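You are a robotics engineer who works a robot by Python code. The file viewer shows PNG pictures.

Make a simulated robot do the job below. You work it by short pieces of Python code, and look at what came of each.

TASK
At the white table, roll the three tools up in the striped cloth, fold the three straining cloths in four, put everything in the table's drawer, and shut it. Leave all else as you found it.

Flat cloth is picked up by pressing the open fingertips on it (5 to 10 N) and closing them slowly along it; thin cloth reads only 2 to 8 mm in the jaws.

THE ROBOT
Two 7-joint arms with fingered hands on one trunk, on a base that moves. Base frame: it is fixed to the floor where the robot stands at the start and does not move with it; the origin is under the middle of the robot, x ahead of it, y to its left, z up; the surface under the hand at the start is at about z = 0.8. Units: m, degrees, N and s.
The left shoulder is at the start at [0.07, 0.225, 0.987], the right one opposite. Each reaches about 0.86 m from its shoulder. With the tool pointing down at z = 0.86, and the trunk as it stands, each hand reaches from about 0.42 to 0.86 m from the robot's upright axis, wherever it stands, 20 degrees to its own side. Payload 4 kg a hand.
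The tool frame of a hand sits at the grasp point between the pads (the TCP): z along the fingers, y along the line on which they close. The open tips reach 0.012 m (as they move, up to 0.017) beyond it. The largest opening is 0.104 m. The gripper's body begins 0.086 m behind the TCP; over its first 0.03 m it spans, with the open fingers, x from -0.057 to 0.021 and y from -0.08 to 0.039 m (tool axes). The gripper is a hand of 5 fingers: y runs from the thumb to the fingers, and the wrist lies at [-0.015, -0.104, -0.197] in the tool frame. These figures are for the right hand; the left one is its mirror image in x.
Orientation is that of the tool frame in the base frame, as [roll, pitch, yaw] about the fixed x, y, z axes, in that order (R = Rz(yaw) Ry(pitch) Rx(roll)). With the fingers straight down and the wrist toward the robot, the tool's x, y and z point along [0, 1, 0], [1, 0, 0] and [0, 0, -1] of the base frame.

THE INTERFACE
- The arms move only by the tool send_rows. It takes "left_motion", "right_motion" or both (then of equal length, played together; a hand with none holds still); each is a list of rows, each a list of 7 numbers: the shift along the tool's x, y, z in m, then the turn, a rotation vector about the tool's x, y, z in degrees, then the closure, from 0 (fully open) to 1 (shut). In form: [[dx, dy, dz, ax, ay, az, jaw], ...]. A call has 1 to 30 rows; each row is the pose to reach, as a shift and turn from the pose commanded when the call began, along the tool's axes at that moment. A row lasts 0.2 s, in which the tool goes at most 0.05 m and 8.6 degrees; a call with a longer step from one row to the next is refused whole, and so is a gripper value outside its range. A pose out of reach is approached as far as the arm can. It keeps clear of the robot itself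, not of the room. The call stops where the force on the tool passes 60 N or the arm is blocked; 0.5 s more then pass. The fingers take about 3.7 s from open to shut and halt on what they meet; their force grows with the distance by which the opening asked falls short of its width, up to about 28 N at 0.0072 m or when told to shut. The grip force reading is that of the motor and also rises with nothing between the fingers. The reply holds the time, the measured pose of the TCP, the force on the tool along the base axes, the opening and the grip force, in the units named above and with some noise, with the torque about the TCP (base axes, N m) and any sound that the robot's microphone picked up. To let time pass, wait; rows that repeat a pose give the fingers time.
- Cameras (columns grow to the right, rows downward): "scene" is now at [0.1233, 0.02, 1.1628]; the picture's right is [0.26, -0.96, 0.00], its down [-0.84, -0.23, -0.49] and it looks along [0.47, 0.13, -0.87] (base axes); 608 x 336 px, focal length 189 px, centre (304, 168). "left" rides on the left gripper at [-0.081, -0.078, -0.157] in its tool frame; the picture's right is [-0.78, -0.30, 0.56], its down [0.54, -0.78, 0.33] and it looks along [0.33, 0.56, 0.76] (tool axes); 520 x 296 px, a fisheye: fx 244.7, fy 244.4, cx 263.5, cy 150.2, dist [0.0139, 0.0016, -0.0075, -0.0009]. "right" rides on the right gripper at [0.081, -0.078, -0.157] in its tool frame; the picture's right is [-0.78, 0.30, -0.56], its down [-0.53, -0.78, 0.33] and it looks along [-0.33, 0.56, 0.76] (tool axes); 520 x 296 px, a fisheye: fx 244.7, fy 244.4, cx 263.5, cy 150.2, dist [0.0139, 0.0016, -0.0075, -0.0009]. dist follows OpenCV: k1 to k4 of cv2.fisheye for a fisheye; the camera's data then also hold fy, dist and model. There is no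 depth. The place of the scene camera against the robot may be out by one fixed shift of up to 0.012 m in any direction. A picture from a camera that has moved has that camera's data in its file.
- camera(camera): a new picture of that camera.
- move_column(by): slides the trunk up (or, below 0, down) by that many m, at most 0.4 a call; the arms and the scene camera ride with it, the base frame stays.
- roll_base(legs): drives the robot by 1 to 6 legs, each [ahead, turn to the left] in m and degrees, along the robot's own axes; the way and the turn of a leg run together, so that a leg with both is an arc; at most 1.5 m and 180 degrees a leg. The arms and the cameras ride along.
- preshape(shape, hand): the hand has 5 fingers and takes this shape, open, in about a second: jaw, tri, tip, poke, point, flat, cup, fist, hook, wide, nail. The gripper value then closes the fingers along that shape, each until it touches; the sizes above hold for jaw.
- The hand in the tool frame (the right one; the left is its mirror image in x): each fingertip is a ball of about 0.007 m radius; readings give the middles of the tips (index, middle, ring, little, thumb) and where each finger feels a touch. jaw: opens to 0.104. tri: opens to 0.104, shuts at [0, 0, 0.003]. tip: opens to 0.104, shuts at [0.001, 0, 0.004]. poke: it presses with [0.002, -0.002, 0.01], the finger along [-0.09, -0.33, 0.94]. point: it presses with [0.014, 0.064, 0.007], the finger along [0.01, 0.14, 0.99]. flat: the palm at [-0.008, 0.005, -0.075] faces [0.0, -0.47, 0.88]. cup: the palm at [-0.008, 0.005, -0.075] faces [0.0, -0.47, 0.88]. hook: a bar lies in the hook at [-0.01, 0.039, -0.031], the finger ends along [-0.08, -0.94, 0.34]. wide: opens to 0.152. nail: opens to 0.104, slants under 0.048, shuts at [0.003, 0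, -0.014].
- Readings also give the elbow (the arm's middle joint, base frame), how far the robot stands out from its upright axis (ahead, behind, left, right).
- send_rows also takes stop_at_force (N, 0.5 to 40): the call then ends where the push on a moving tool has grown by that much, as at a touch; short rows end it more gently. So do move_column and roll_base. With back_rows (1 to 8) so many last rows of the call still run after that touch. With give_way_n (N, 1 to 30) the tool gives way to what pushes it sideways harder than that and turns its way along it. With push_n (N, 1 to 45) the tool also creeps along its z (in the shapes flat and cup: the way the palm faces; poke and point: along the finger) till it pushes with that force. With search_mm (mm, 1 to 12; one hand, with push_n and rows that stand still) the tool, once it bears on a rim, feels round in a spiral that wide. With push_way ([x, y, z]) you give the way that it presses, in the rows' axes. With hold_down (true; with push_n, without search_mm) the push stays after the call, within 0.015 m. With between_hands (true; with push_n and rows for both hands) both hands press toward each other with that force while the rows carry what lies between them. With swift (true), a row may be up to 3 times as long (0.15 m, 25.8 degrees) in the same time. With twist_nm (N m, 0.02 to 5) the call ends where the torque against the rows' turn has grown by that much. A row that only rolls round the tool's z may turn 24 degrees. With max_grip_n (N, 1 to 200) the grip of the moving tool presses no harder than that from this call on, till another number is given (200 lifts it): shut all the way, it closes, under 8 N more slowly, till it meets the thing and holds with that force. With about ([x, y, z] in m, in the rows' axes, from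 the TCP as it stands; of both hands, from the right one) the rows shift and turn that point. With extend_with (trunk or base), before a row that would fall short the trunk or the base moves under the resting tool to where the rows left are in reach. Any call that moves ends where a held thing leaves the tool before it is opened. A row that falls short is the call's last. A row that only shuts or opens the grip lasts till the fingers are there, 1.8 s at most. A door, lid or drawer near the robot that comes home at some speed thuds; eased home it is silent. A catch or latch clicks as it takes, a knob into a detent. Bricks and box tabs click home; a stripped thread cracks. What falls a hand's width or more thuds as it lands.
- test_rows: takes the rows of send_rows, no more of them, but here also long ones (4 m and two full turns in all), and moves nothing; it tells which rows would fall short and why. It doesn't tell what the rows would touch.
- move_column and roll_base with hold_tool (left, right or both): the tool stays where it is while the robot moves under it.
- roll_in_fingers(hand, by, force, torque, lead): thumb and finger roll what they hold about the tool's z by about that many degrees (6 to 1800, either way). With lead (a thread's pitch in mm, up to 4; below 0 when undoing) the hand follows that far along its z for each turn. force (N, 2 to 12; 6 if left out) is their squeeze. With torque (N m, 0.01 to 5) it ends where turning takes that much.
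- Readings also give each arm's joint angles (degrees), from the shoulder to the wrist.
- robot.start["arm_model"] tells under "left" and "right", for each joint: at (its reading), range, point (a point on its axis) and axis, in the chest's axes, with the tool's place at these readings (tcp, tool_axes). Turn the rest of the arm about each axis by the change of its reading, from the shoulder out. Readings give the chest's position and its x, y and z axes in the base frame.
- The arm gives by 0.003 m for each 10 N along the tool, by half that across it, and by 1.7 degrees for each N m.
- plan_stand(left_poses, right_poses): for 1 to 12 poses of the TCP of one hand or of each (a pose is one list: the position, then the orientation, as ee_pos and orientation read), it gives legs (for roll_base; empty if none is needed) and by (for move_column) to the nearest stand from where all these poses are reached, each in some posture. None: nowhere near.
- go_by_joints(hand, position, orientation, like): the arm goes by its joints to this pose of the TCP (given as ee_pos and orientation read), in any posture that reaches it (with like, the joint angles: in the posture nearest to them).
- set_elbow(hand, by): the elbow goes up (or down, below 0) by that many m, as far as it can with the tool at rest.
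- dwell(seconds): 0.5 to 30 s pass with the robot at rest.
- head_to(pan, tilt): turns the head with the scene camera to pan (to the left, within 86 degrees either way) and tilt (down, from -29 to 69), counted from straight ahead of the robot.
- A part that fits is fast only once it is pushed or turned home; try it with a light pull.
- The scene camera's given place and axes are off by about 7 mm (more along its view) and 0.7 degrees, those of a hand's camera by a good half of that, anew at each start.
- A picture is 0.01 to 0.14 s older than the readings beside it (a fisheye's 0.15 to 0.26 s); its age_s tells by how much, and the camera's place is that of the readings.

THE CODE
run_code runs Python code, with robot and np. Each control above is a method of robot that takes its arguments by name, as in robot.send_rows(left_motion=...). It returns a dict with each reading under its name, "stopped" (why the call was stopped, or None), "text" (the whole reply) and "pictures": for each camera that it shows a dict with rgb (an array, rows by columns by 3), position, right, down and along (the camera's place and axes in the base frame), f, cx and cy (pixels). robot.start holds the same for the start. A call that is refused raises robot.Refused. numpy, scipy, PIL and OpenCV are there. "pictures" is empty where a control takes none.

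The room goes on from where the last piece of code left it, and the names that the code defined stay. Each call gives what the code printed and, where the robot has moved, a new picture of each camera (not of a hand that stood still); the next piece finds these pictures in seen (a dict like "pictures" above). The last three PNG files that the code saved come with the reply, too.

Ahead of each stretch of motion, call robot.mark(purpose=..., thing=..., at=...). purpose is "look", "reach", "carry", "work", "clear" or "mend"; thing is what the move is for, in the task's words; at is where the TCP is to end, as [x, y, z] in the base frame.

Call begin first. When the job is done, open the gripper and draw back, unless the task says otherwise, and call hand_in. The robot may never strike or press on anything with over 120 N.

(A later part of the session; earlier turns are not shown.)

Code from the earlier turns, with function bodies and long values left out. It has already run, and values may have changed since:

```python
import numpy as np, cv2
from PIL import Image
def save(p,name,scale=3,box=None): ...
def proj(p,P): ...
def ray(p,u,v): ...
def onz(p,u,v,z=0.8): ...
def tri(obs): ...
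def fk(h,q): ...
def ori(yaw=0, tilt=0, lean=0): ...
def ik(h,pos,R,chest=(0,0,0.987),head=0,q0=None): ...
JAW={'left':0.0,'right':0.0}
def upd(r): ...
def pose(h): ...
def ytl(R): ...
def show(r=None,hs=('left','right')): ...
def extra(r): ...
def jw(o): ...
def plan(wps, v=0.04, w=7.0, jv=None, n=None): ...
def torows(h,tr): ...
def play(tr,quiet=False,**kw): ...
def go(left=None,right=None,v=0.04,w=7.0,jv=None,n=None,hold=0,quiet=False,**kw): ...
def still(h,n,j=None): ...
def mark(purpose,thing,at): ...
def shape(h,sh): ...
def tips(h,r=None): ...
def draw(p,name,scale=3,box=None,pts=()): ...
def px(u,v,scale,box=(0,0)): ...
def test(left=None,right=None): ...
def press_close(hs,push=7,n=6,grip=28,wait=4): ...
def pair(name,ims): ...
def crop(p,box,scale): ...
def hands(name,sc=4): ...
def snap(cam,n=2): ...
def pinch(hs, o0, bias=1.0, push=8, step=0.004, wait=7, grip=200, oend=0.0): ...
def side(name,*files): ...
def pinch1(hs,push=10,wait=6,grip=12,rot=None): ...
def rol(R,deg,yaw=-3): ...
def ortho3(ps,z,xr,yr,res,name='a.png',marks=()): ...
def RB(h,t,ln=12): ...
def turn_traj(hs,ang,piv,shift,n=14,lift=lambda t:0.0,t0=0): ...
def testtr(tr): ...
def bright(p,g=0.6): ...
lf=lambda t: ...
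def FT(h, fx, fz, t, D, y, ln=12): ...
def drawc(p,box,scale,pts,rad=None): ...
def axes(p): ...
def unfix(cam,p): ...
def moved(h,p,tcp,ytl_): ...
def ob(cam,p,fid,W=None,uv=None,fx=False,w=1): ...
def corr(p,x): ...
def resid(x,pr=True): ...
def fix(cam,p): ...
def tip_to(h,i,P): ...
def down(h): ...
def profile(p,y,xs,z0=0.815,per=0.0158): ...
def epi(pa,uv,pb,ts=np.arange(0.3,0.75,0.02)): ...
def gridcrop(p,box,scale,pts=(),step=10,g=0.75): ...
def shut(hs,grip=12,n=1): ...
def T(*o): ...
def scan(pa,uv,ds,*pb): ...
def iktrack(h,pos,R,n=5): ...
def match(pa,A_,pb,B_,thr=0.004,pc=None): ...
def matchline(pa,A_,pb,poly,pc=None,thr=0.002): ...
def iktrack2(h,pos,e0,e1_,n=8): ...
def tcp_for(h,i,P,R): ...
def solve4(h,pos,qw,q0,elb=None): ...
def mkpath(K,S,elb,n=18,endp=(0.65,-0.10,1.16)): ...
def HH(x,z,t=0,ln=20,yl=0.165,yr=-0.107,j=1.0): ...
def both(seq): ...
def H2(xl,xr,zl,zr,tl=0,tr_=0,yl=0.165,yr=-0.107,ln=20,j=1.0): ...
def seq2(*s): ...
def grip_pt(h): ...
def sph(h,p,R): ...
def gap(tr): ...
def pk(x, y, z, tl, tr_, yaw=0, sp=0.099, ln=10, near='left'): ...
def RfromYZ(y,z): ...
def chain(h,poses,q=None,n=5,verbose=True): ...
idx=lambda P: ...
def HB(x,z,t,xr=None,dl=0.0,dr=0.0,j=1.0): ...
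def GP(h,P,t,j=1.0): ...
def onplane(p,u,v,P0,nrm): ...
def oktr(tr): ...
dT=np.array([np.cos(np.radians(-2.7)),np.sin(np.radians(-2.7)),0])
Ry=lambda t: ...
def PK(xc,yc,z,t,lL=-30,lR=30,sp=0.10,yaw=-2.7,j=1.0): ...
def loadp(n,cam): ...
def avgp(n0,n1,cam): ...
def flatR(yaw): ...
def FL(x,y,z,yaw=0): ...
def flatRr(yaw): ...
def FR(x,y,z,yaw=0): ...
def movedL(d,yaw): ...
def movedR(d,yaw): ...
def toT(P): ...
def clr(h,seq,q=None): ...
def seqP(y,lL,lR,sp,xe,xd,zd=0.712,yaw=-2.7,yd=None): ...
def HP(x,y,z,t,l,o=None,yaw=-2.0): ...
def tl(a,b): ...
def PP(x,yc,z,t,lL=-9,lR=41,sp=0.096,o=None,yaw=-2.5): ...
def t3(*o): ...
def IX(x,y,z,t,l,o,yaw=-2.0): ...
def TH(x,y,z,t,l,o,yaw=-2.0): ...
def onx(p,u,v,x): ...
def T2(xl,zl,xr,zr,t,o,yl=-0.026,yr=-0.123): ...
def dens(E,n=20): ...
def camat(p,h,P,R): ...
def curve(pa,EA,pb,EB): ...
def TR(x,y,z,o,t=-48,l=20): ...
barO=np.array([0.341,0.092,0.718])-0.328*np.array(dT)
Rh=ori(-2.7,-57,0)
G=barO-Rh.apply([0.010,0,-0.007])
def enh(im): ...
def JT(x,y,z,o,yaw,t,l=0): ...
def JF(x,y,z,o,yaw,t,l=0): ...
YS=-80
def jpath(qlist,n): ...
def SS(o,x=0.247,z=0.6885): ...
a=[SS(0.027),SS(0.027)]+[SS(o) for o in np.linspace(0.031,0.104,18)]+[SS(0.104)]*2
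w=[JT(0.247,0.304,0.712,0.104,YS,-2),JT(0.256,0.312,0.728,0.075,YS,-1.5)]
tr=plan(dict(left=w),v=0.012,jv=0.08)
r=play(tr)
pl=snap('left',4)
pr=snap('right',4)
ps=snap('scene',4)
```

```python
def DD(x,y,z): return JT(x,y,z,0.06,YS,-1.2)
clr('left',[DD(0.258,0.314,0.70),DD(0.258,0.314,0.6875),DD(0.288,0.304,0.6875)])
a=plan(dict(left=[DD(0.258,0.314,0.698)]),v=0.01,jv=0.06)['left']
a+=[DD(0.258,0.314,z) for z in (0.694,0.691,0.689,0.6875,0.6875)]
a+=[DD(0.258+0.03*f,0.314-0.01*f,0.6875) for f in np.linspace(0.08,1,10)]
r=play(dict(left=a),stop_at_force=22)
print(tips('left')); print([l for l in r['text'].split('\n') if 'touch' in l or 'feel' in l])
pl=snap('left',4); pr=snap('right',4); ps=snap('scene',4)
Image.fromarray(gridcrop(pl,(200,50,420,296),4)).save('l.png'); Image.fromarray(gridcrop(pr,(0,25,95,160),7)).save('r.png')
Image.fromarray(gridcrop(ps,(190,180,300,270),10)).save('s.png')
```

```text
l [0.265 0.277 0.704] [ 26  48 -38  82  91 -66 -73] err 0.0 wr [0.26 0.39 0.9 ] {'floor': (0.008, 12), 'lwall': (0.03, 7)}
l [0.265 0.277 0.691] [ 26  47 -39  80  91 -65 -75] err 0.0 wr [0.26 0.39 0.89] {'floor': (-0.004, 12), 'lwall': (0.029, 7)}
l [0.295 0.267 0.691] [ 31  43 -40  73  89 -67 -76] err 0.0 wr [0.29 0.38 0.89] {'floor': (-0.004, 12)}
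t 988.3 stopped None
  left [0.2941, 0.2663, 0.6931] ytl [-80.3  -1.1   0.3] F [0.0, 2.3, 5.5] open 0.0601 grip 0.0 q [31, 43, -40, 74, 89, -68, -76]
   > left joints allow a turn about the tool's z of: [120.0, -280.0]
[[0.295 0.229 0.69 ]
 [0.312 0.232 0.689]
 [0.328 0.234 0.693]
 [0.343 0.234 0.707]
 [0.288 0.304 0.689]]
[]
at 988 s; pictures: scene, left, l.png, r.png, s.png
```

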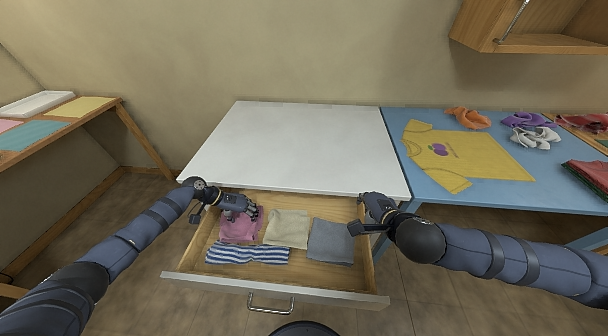

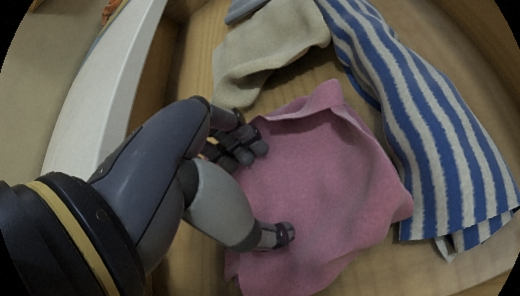

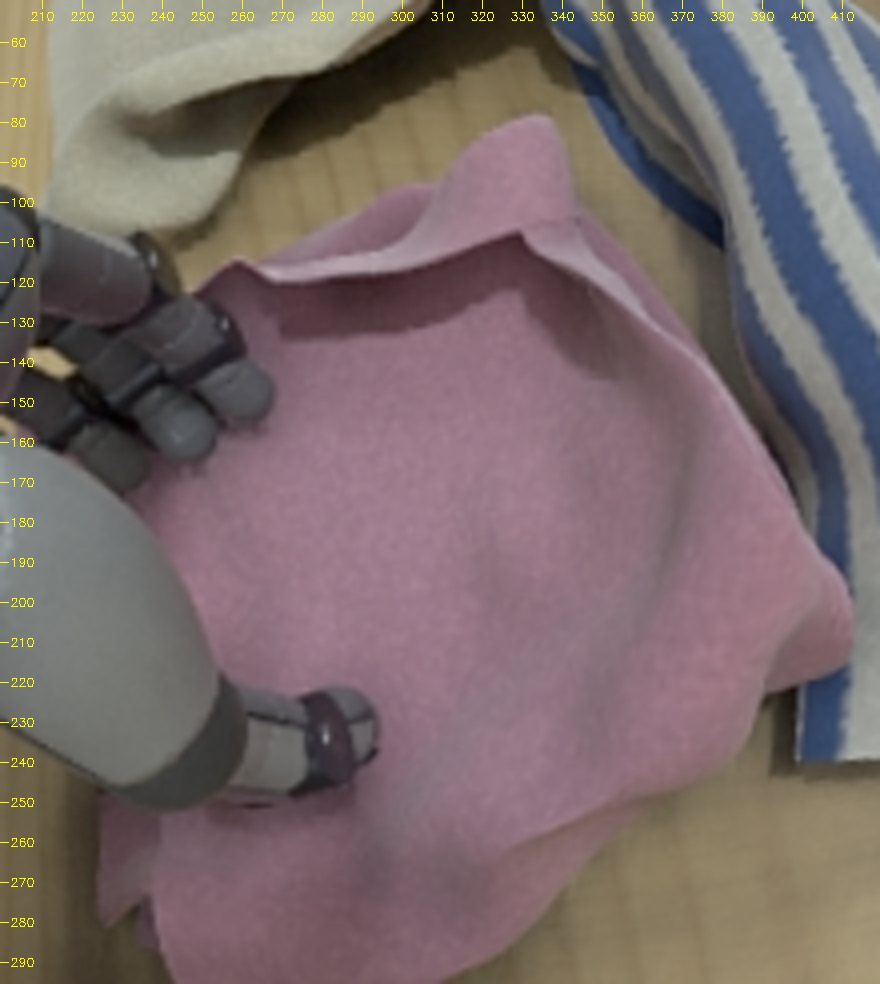

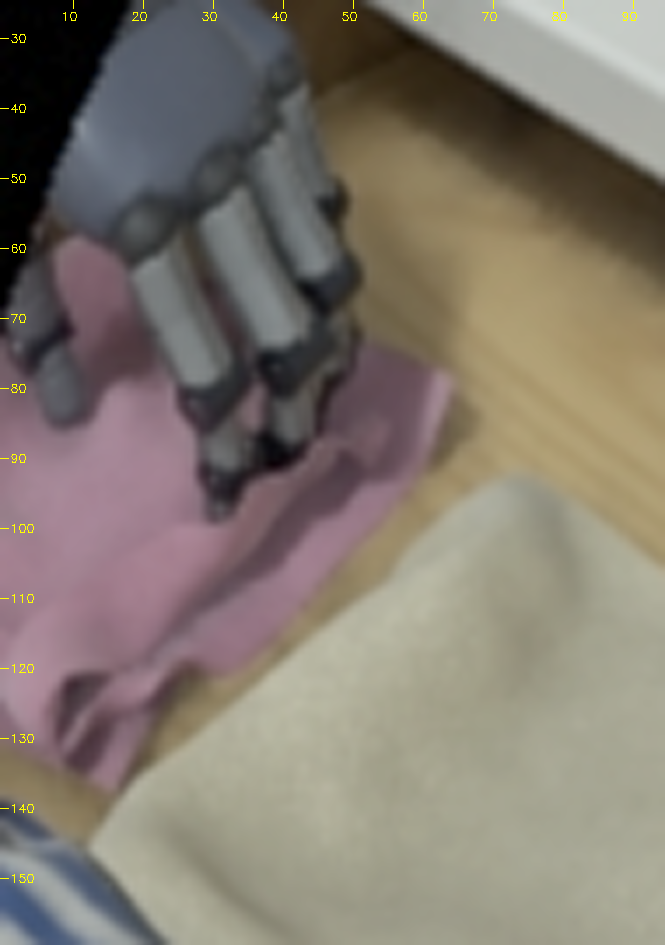

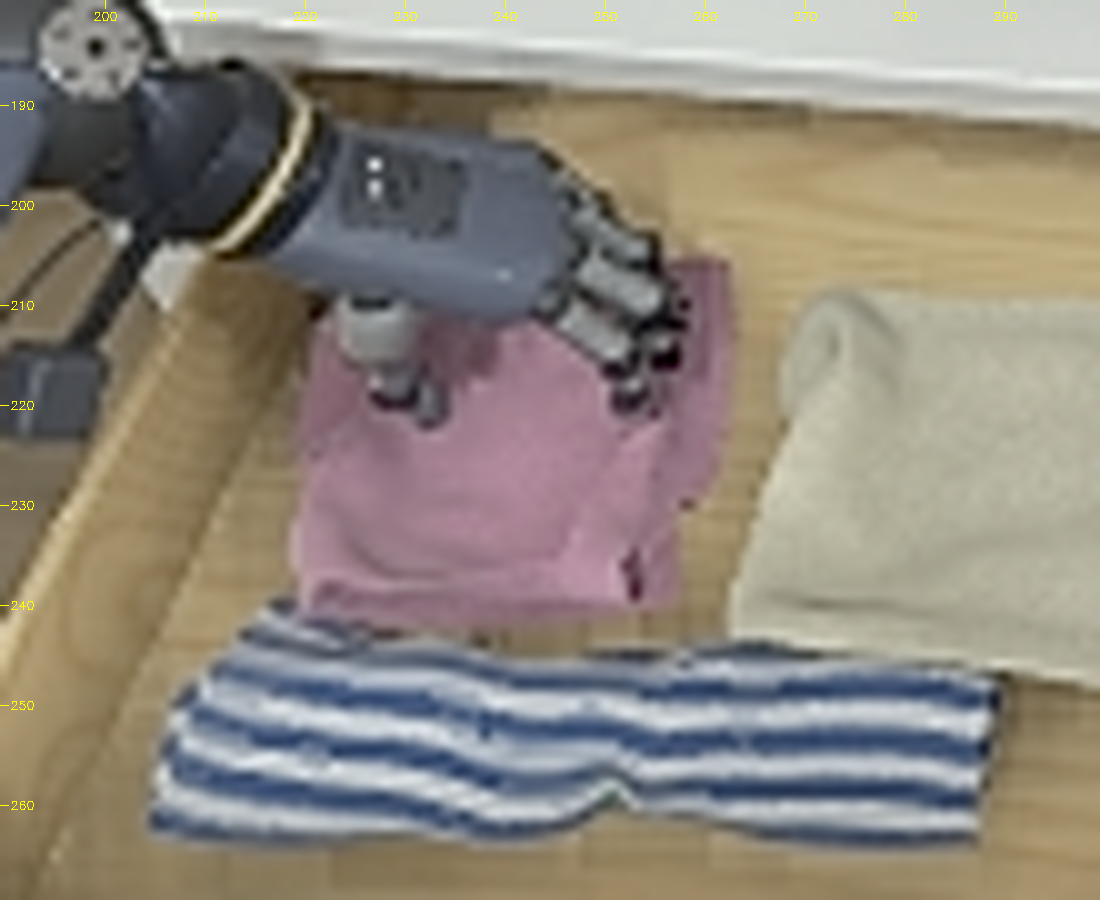

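```python
w=[JT(0.288,0.304,0.712,0.06,YS,-1.2),JT(0.262,0.303,0.735,0.045,YS,-3),JT(0.242,0.303,0.732,0.028,YS,-5)]
tr=plan(dict(left=w),v=0.012,jv=0.08)
r=play(tr)
print(tips('left'))
pl=snap('left',4); pr=snap('right',4); ps=snap('scene',4)
Image.fromarray(gridcrop(pl,(200,50,470,296),4)).save('l.png'); Image.fromarray(gridcrop(pr,(0,25,95,160),7)).save('r.png')
Image.fromarray(gridcrop(ps,(190,180,300,270),10)).save('s.png')
```

```text
t 990.7 stopped None
  left [0.2459, 0.2817, 0.7352] ytl [-79.9  -4.9   0.1] F [2.8, 1.2, 1.6] open 0.0287 grip 0.0 q [22, 54, -35, 88, 97, -65, -73]
   > left joints allow a turn about the tool's z of: [130.0, -180.0]
[[0.242 0.26  0.732]
 [0.261 0.261 0.734]
 [0.276 0.265 0.738]
 [0.292 0.266 0.75 ]
 [0.242 0.303 0.731]]
at 991 s; pictures: scene, left, l.png, r.png, s.png
```

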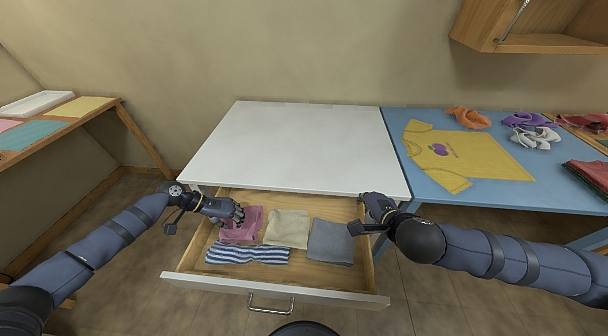

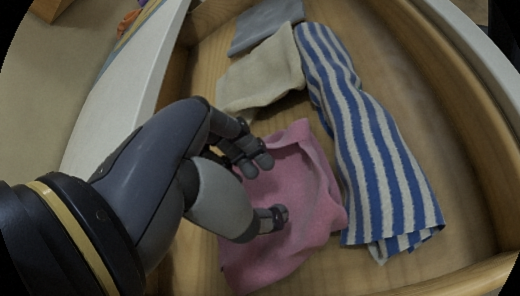

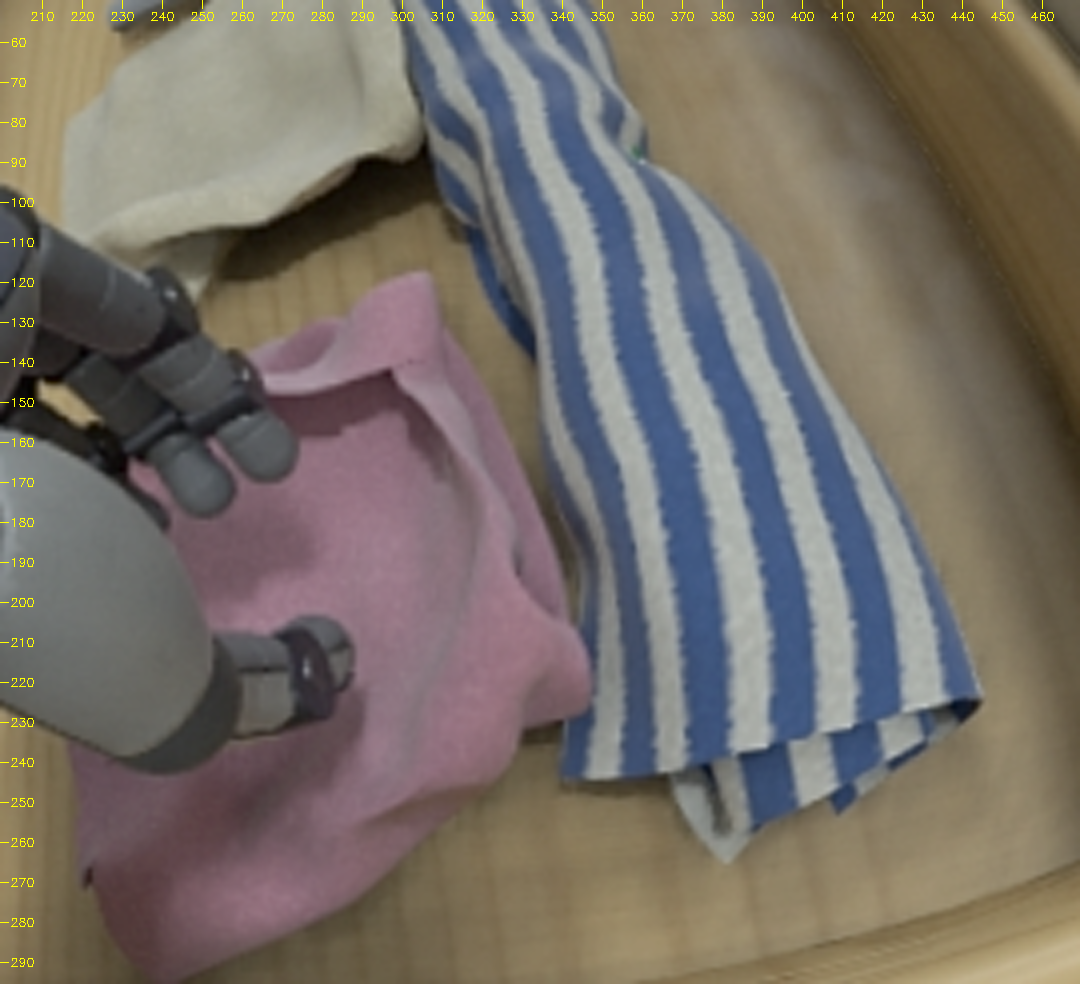

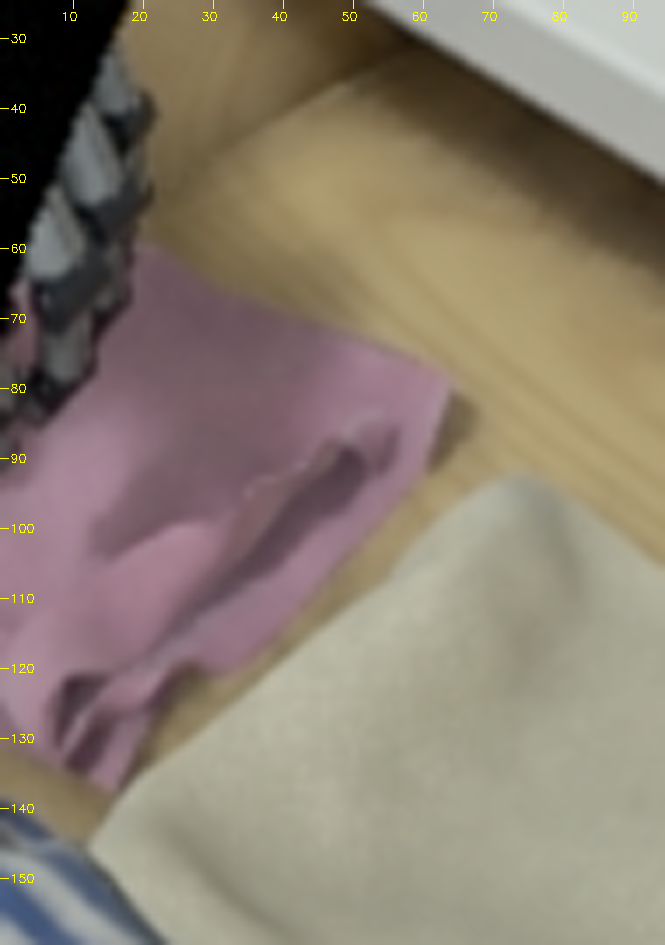

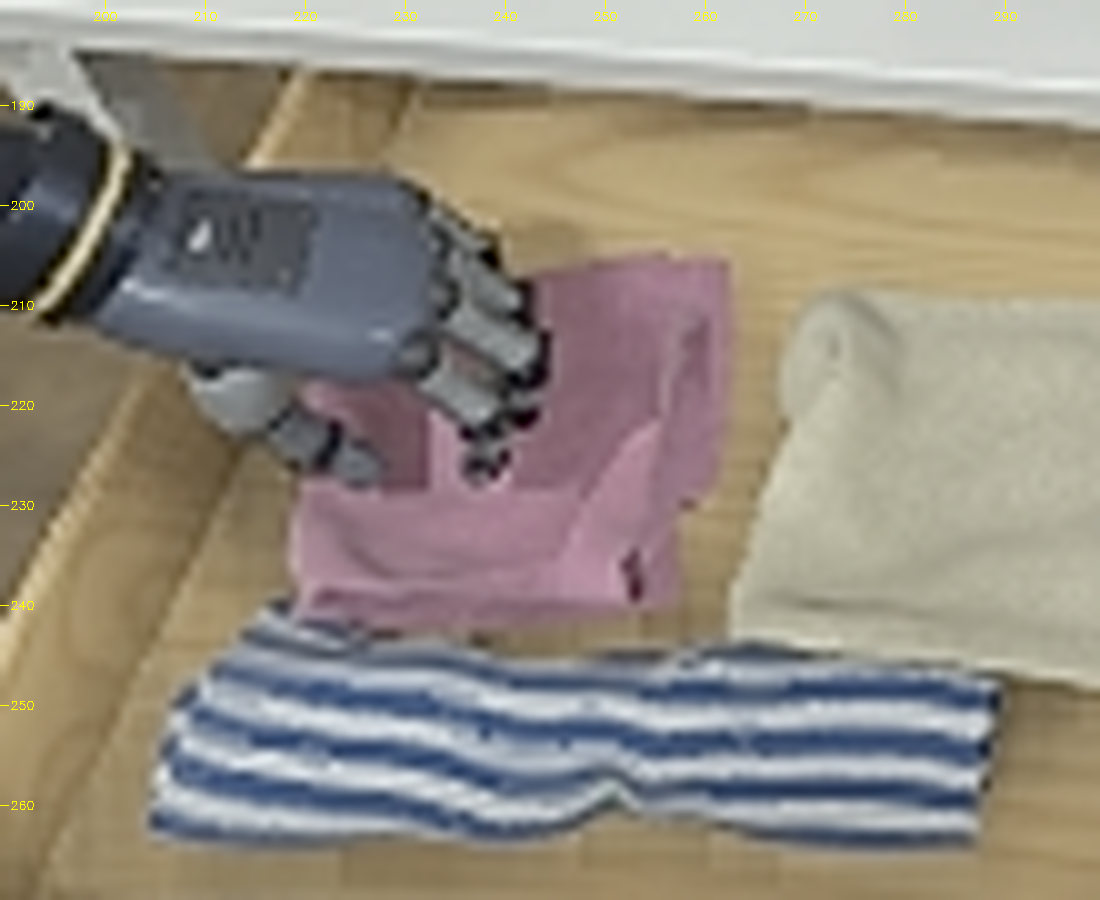

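```python
def SS(o,x=0.245,y=0.303,z=0.6885,yaw=-87): 
    d=o+0.015; return JT(x,y,z,o,yaw,-np.degrees(0.0038/d))
a=plan(dict(left=[SS(0.028,z=0.698)]),v=0.011)['left']+[SS(0.028,z=z) for z in (0.694,0.691,0.6885,0.6885)]
a+=[SS(o) for o in np.linspace(0.032,0.104,18)]+[SS(0.104)]
r=play(dict(left=a))
print(tips('left'))
pl0=snap('left',3)
r=go(left=[SS(0.104,z=0.705),SS(0.104,z=0.745)],v=0.015)
pl=snap('left',4); pr=snap('right',4); ps=snap('scene',4)
Image.fromarray(np.hstack([gridcrop(pl0,(200,50,420,296),3),gridcrop(pl,(200,50,420,296),3)])).save('l.png'); Image.fromarray(gridcrop(pr,(0,25,95,160),7)).save('r.png')
Image.fromarray(gridcrop(ps,(190,180,300,270),10)).save('s.png')
```

```text
t 996.3 stopped None
  left [0.2483, 0.2423, 0.6934] ytl [-86.9  -1.9  -0.3] F [0.9, 0.7, 0.5] open 0.1016 grip 0.1 q [26, 46, -41, 83, 90, -68, -76]
   > left joints allow a turn about the tool's z of: [130.0, -190.0]
[[0.246 0.183 0.693]
 [0.262 0.184 0.691]
 [0.279 0.184 0.694]
 [0.294 0.188 0.714]
 [0.246 0.302 0.691]]
t 997.7 stopped None
  left [0.2476, 0.2438, 0.75] ytl [-86.9  -1.9   0.2] F [-0.6, 2.2, 0.8] open 0.1016 grip 0.1 q [28, 50, -38, 91, 91, -71, -69]
   > left joints allow a turn about the tool's z of: [130.0, -180.0]
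at 998 s; pictures: scene, left, l.png, r.png, s.png
```

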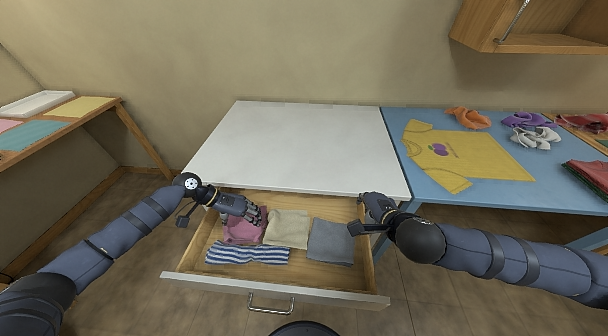

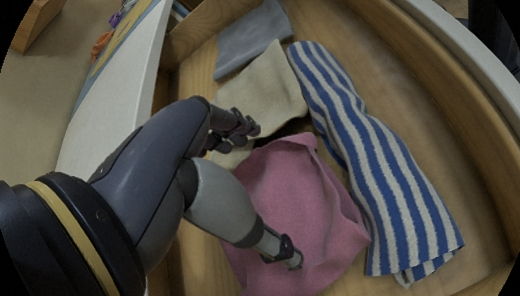

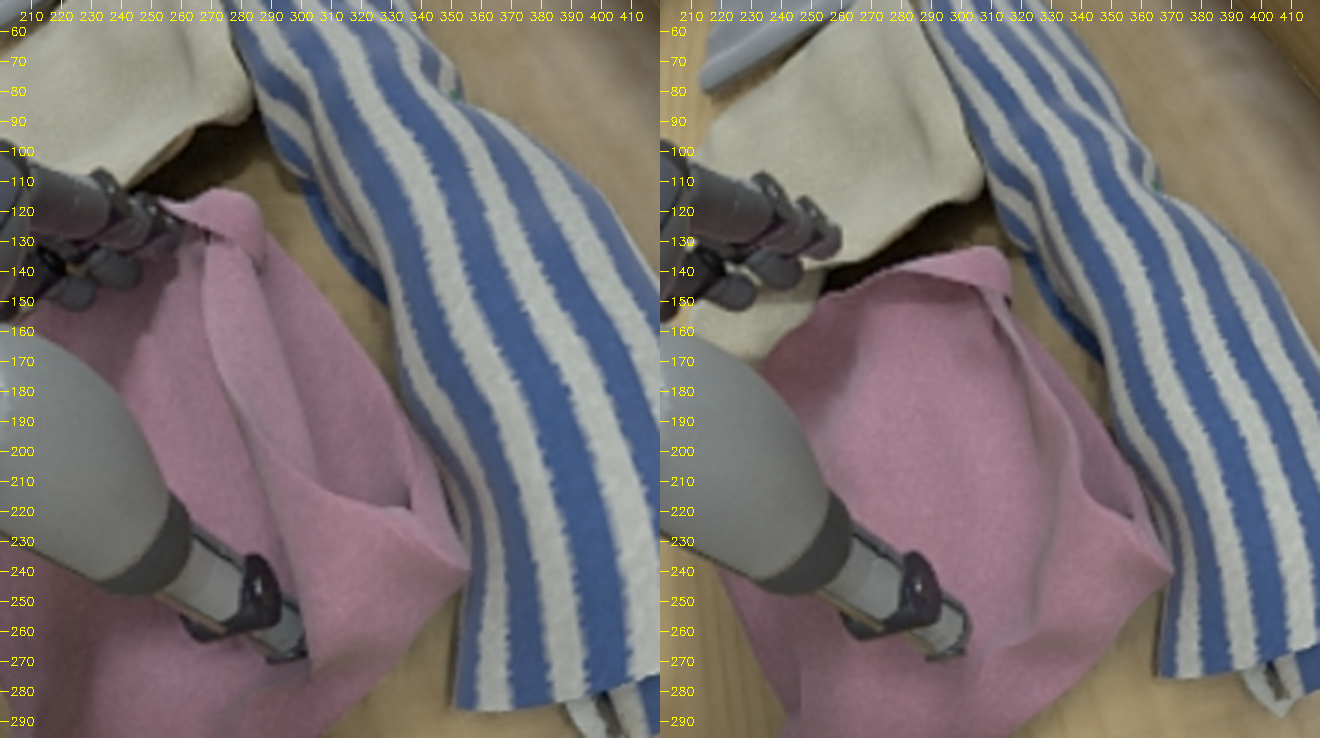

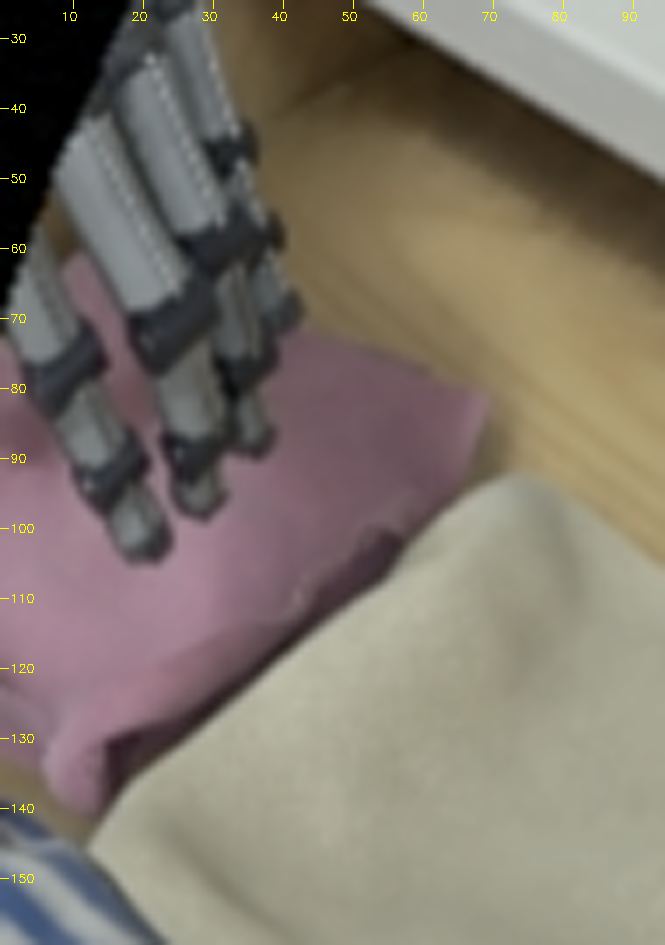

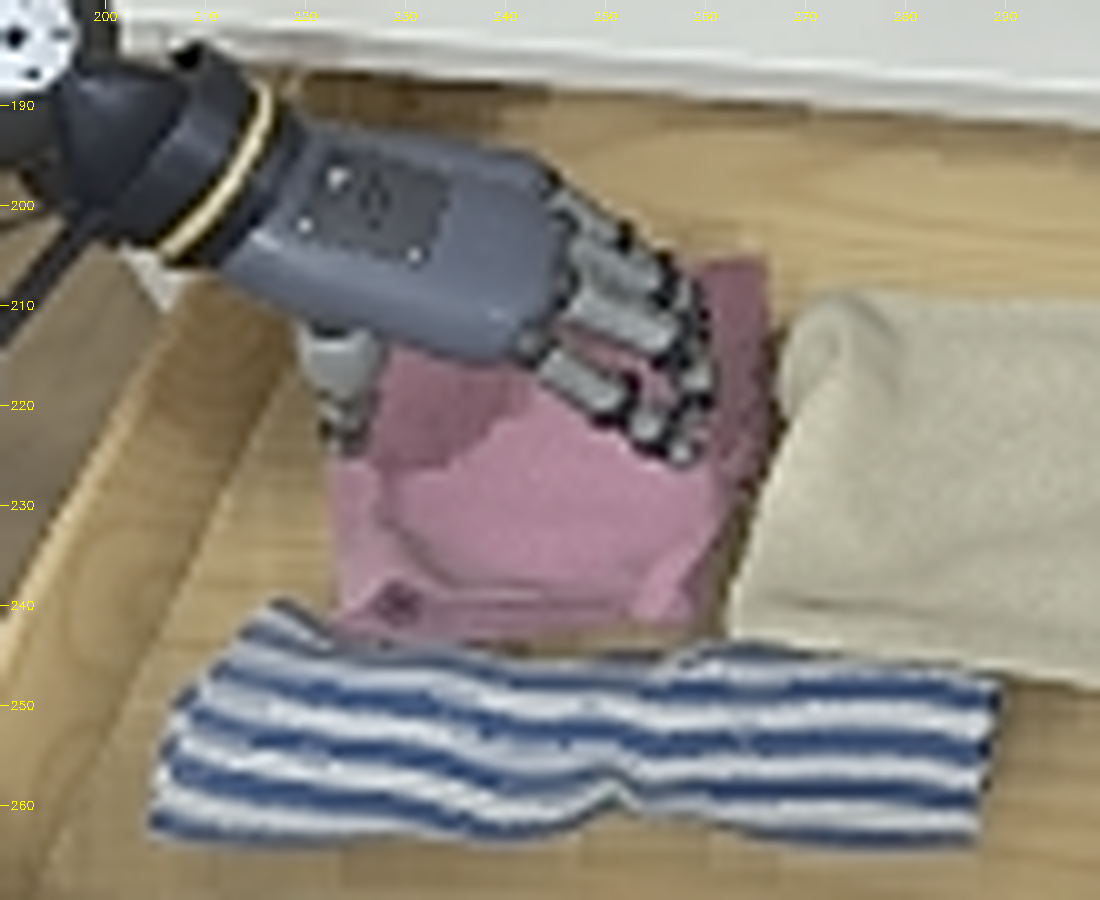

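```python
mark('reach','drawer handle',G)
w=[(np.array([0.252,0.24,0.805]),ori(-75,-3,0),0.1),(np.array([0.265,0.20,0.855]),ori(-22,-12,0),0.35),(np.array([0.14,0.13,0.87]),ori(-4,-46,0),0.55),(np.array([0.012,0.105,0.845]),Rh,0.69)]
tr=plan(dict(left=w),v=0.035,w=6.5)
if oktr(tr): r=play(tr)
pr=snap('right',4); ps=snap('scene',6)
Image.fromarray(gridcrop(pr,(0,45,135,220),6)).save('r.png')
Image.fromarray(gridcrop(ps,(190,180,385,325),6)).save('s.png')
ortho3([ps],0.695,(0.10,0.40),(-0.20,0.40),0.0005,'a.png')
```

```text
t 1003.6 stopped None
  left [0.0119, 0.1061, 0.8449] ytl [ -2.5 -56.9  -0.4] F [3.7, -0.8, 1.2] open 0.033 grip 0.0 q [-53, 29, -44, 129, -128, -54, 113]
   > left joints allow a turn about the tool's z of: [60.0, -40.0]
at 1004 s; pictures: scene, left, r.png, s.png, a.png
```

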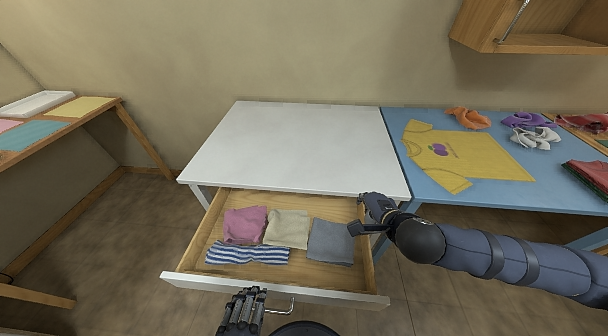

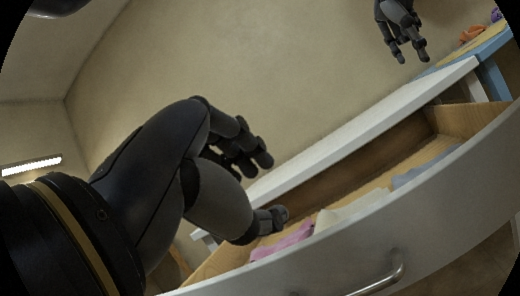

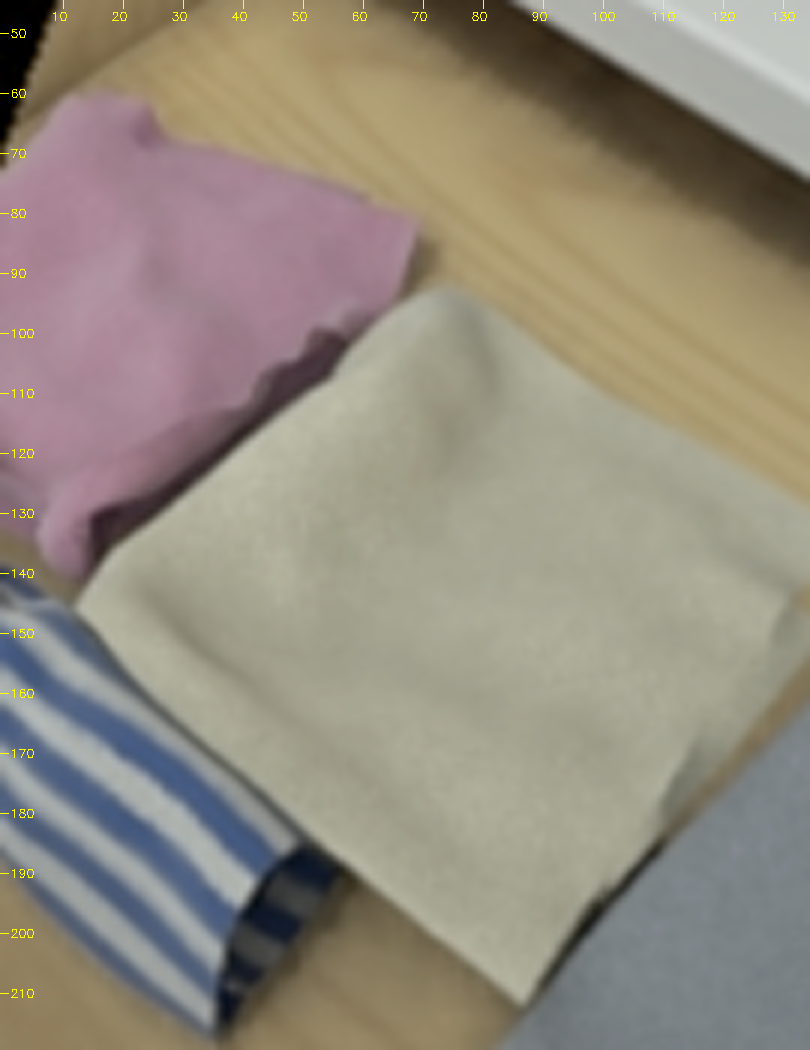

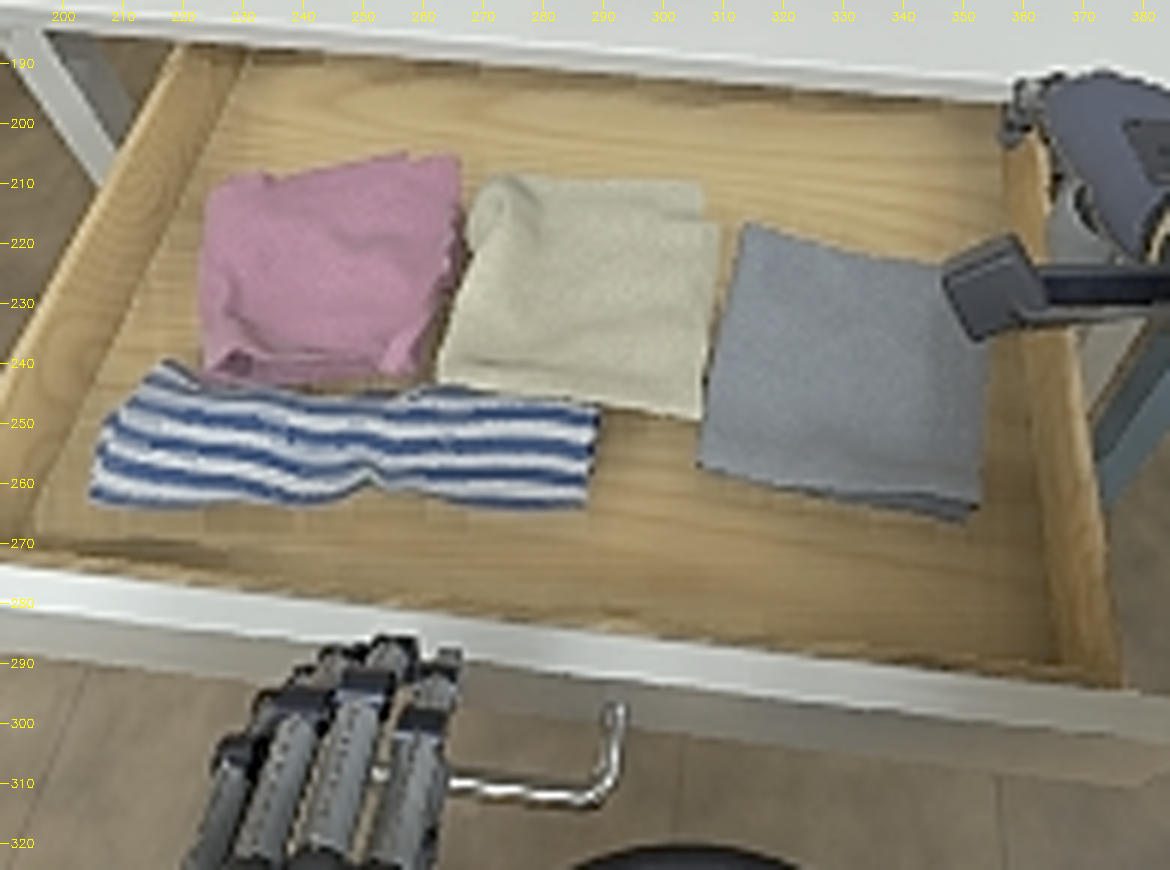

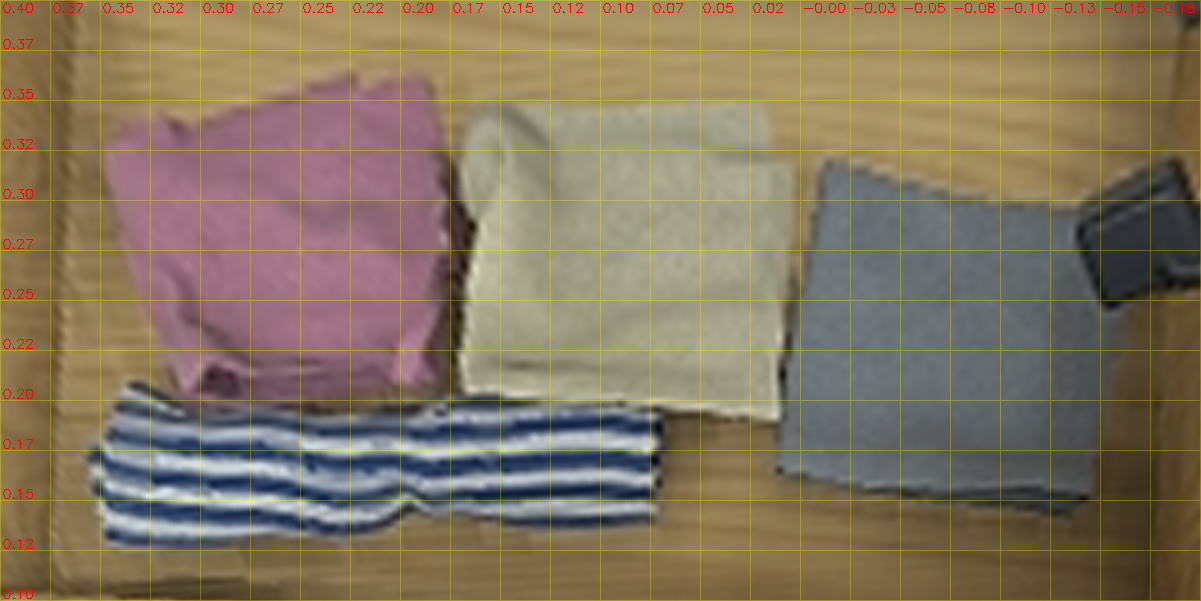

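```python
ps=snap('scene',12); pr=snap('right',12)
def cl(p,box,s):
    im=p['rgb'][box[1]:box[3],box[0]:box[2]].astype(float)
    g=im.mean(2); m=(im[...,0]>im[...,1]*1.15)&(im[...,2]>im[...,1]*0.95)
    lo,hi=np.percentile(g[m],[3,99.5]); q=dict(p); a=np.clip((p['rgb'].astype(float).mean(2)-lo)/(hi-lo),0,1)*255
    q['rgb']=np.repeat(a[...,None],3,2).astype(np.uint8); return gridcrop(q,box,s,g=1.0)
Image.fromarray(cl(ps,(215,198,275,250),16)).save('s.png'); Image.fromarray(cl(pr,(0,55,85,145),10)).save('r.png')
for z in (0.69,0.70,0.71): print(z,[onz(pr,u,v,z).round(3) for u,v in [(58,96),(69,81),(57,76)]])
```

```text
0.69 [array([0.325, 0.188, 0.69 ]), array([0.366, 0.199, 0.69 ]), array([0.361, 0.23 , 0.69 ])]
0.7 [array([0.319, 0.18 , 0.7  ]), array([0.358, 0.191, 0.7  ]), array([0.353, 0.22 , 0.7  ])]
0.71 [array([0.312, 0.172, 0.71 ]), array([0.351, 0.182, 0.71 ]), array([0.346, 0.211, 0.71 ])]
at 1004 s; pictures: s.png, r.png
```

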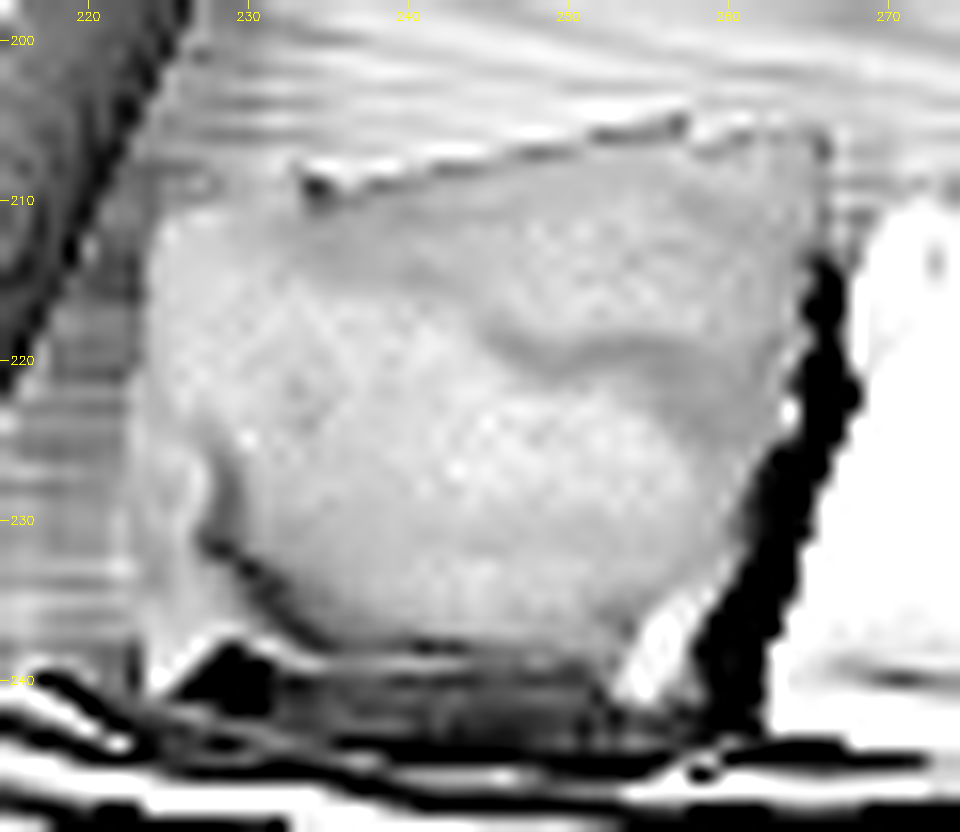

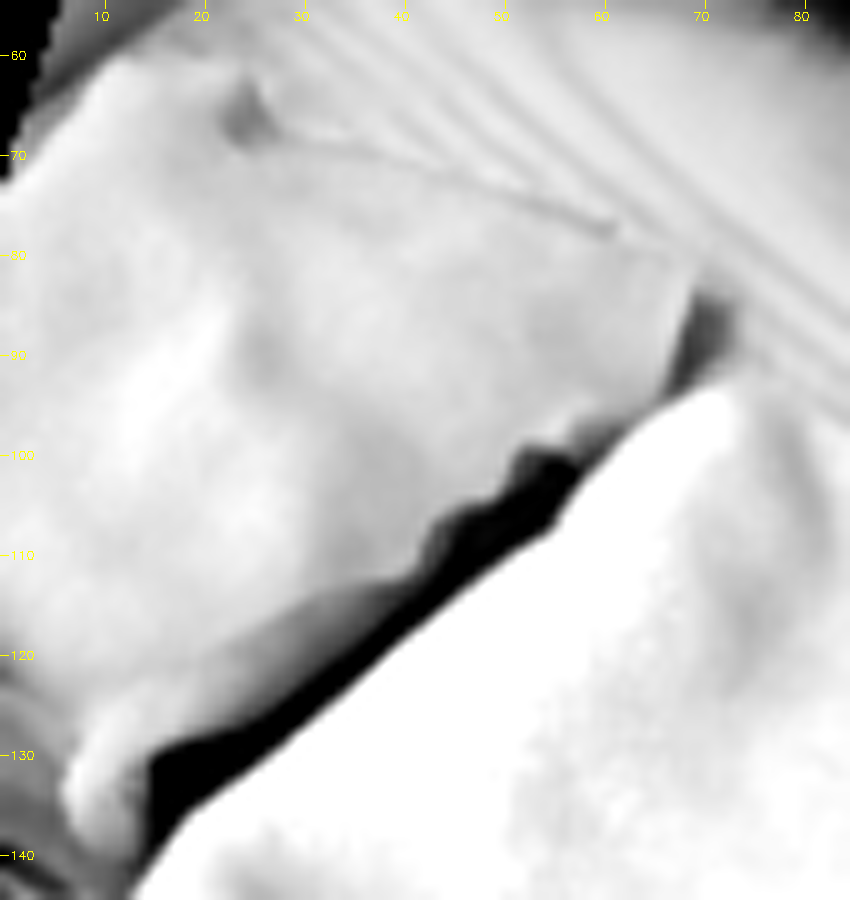

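```python
pl=snap('left',3)
print([onz(ps,u,v,0.718).round(3) for u,v in [(270,310.5),(286,312.3)]], t3((ps,292.5,297.5),(pl,396,253)))
G=np.array([0.0206,0.097,0.7153])
w=[(np.array([-0.012,0.098,0.80]),Rh,0.69),(G-Rh.apply([0,0,0.040]),Rh,0.69)]
tr=plan(dict(left=w),v=0.025)
if oktr(tr): r=play(tr)
pl=snap('left',3); save(pl,'l.png',2)
print(tips('left'))
for P in (barO,barO+[0,-0.03,0],barO+[0,0.03,0]): print(np.round(proj(pl,P)))
```

```text
[array([0.011, 0.102, 0.718]), array([0.009, 0.058, 0.718])] (array([0.044, 0.045, 0.717]), array([0.001, 0.001]))
t 1005.3 stopped None
  left [-0.0122, 0.0991, 0.7365] ytl [ -3.2 -57.1   0.4] F [2.1, 0.5, 3.6] open 0.033 grip 0.0 q [-45, 25, -47, 105, -133, -65, 127]
   > left joints allow a turn about the tool's z of: [130.0, -20.0]
[[ 0.003  0.093  0.754]
 [ 0.005  0.109  0.754]
 [ 0.002  0.125  0.756]
 [-0.006  0.142  0.765]
 [-0.023  0.099  0.715]]
[279. 201.]
[307. 184.]
[254. 215.]
at 1005 s; pictures: scene, left, l.png
```

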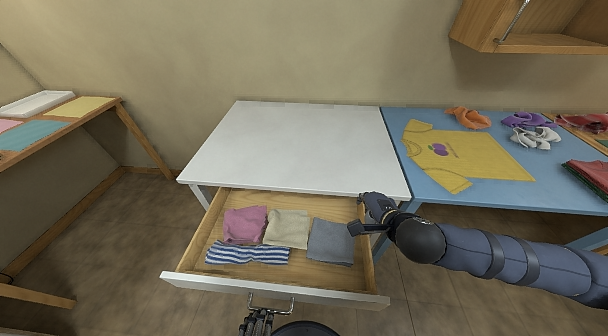

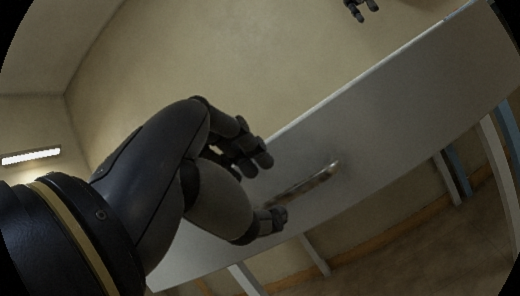

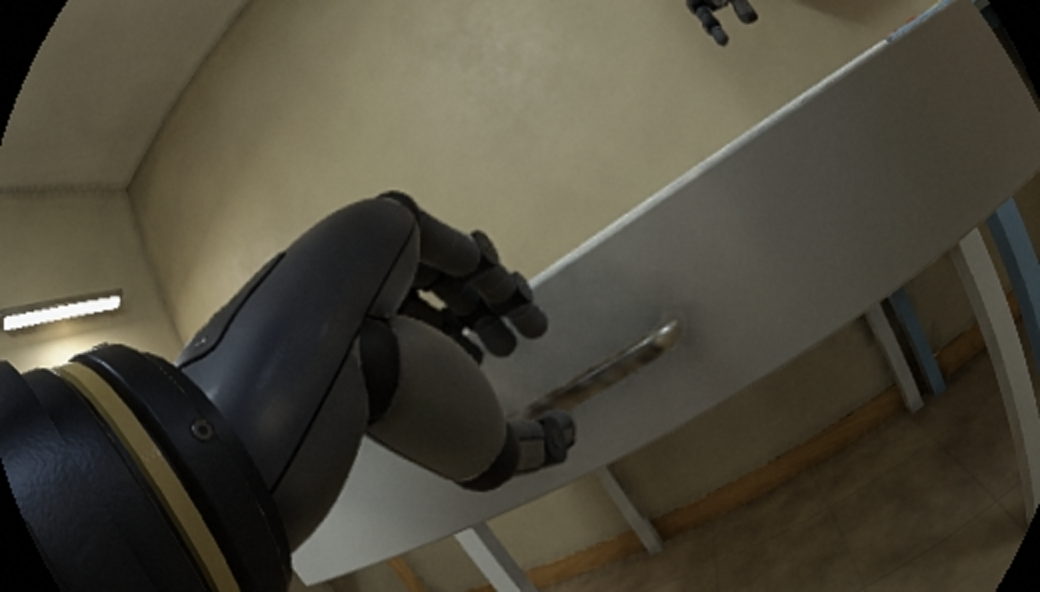

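```python
r=go(left=[(G,Rh,0.69)],v=0.012,stop_at_force=12)
r=shut(['left'],25,1); JAW['left']=1.0
if not r['stopped'] and r['left_opening']>0.003:
    p0,R0h=pose('left'); d=np.array(dT)
    u=np.arange(1,25)/24; s=0.308*(3*u**2-2*u**3)*0.5+0.308*u*0.5
    a=[(p0+d*x,R0h,1.0) for x in s]
    print(oktr(dict(left=a)))
    mark('work','drawer',p0+0.328*d)
    r=play(dict(left=a),stop_at_force=25,give_way_n=8)
    print(r['text'][-400:])
```

```text
t 1007.5 stopped None
  left [0.0207, 0.0969, 0.7162] ytl [ -2.3 -57.1  -0.6] F [1.3, 0.3, 3.0] open 0.033 grip 0.1 q [-40, 23, -46, 101, -130, -63, 128]
   > left joints allow a turn about the tool's z of: [130.0, -50.0]
t 1009.6 stopped None
  left [0.0228, 0.097, 0.7148] ytl [ -3.1 -57.    0.4] F [7.1, 0.2, 2.3] open 0.0 grip 25.2 q [-39, 23, -46, 101, -130, -62, 128]
   > left_touch: [[-0.0082, 0.0036, -0.0058], [0.0099, 0.0001, -0.004], [0.0263, 0.0002, -0.0052], [0.0427, 0.0026, -0.0107], [-0.0011, -0.0065, -0.007]]
   > left joints allow a turn about the tool's z of: [130.0, -50.0]
left [-0.007  0.004  0.004] [-0.    -0.009  0.002] 0.0158
at 1010 s; pictures: scene, left
```

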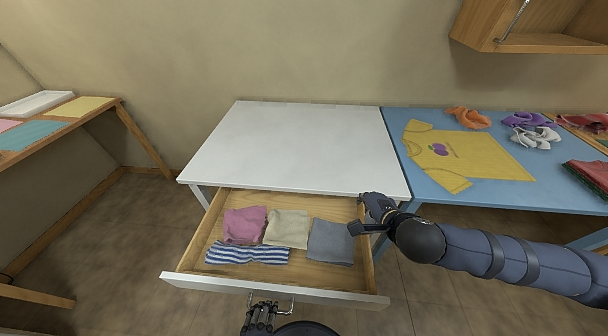

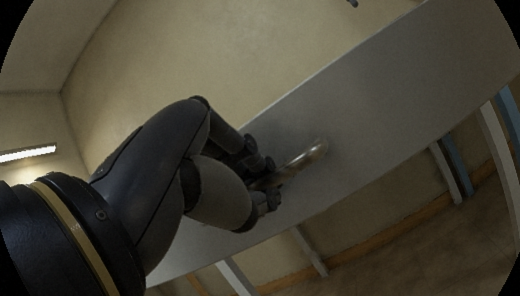

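```python
p0,R0h=pose('left'); d=np.array(dT); PH0=p0.copy()
u=np.arange(1,25)/24; s=0.306*(3*u**2-2*u**3)*0.5+0.306*u*0.5
a=[(p0+d*x,R0h,1.0) for x in s]
if oktr(dict(left=a)):
    mark('work','drawer',p0+0.328*d)
    r=play(dict(left=a),stop_at_force=25,give_way_n=8)
print((np.array(r['left_ee_pos'])-PH0)@d)
ps=snap('scene',3); pr=snap('right',3); pl=snap('left',3)
Image.fromarray(gridcrop(ps,(160,150,420,260),5)).save('s.png'); save(pr,'r.png',2); save(pl,'l.png',2)
```

```text
t 1022.2 stopped None
  left [0.324, 0.0835, 0.7119] ytl [ -0.9 -59.4  -0.8] F [-1.9, -1.4, 1.1] open 0.0 grip 25.1 q [0, 11, -38, 80, -112, -41, 125]
   > left_touch: [[-0.0073, 0.0026, -0.0159], -, -, [0.0434, 0.002, -0.0146], [0.0006, -0.0097, -0.0196]]
   > left joints allow a turn about the tool's z of: [310.0, -50.0]
0.30150156742312556
at 1022 s; pictures: scene, left, s.png, r.png, l.png
```

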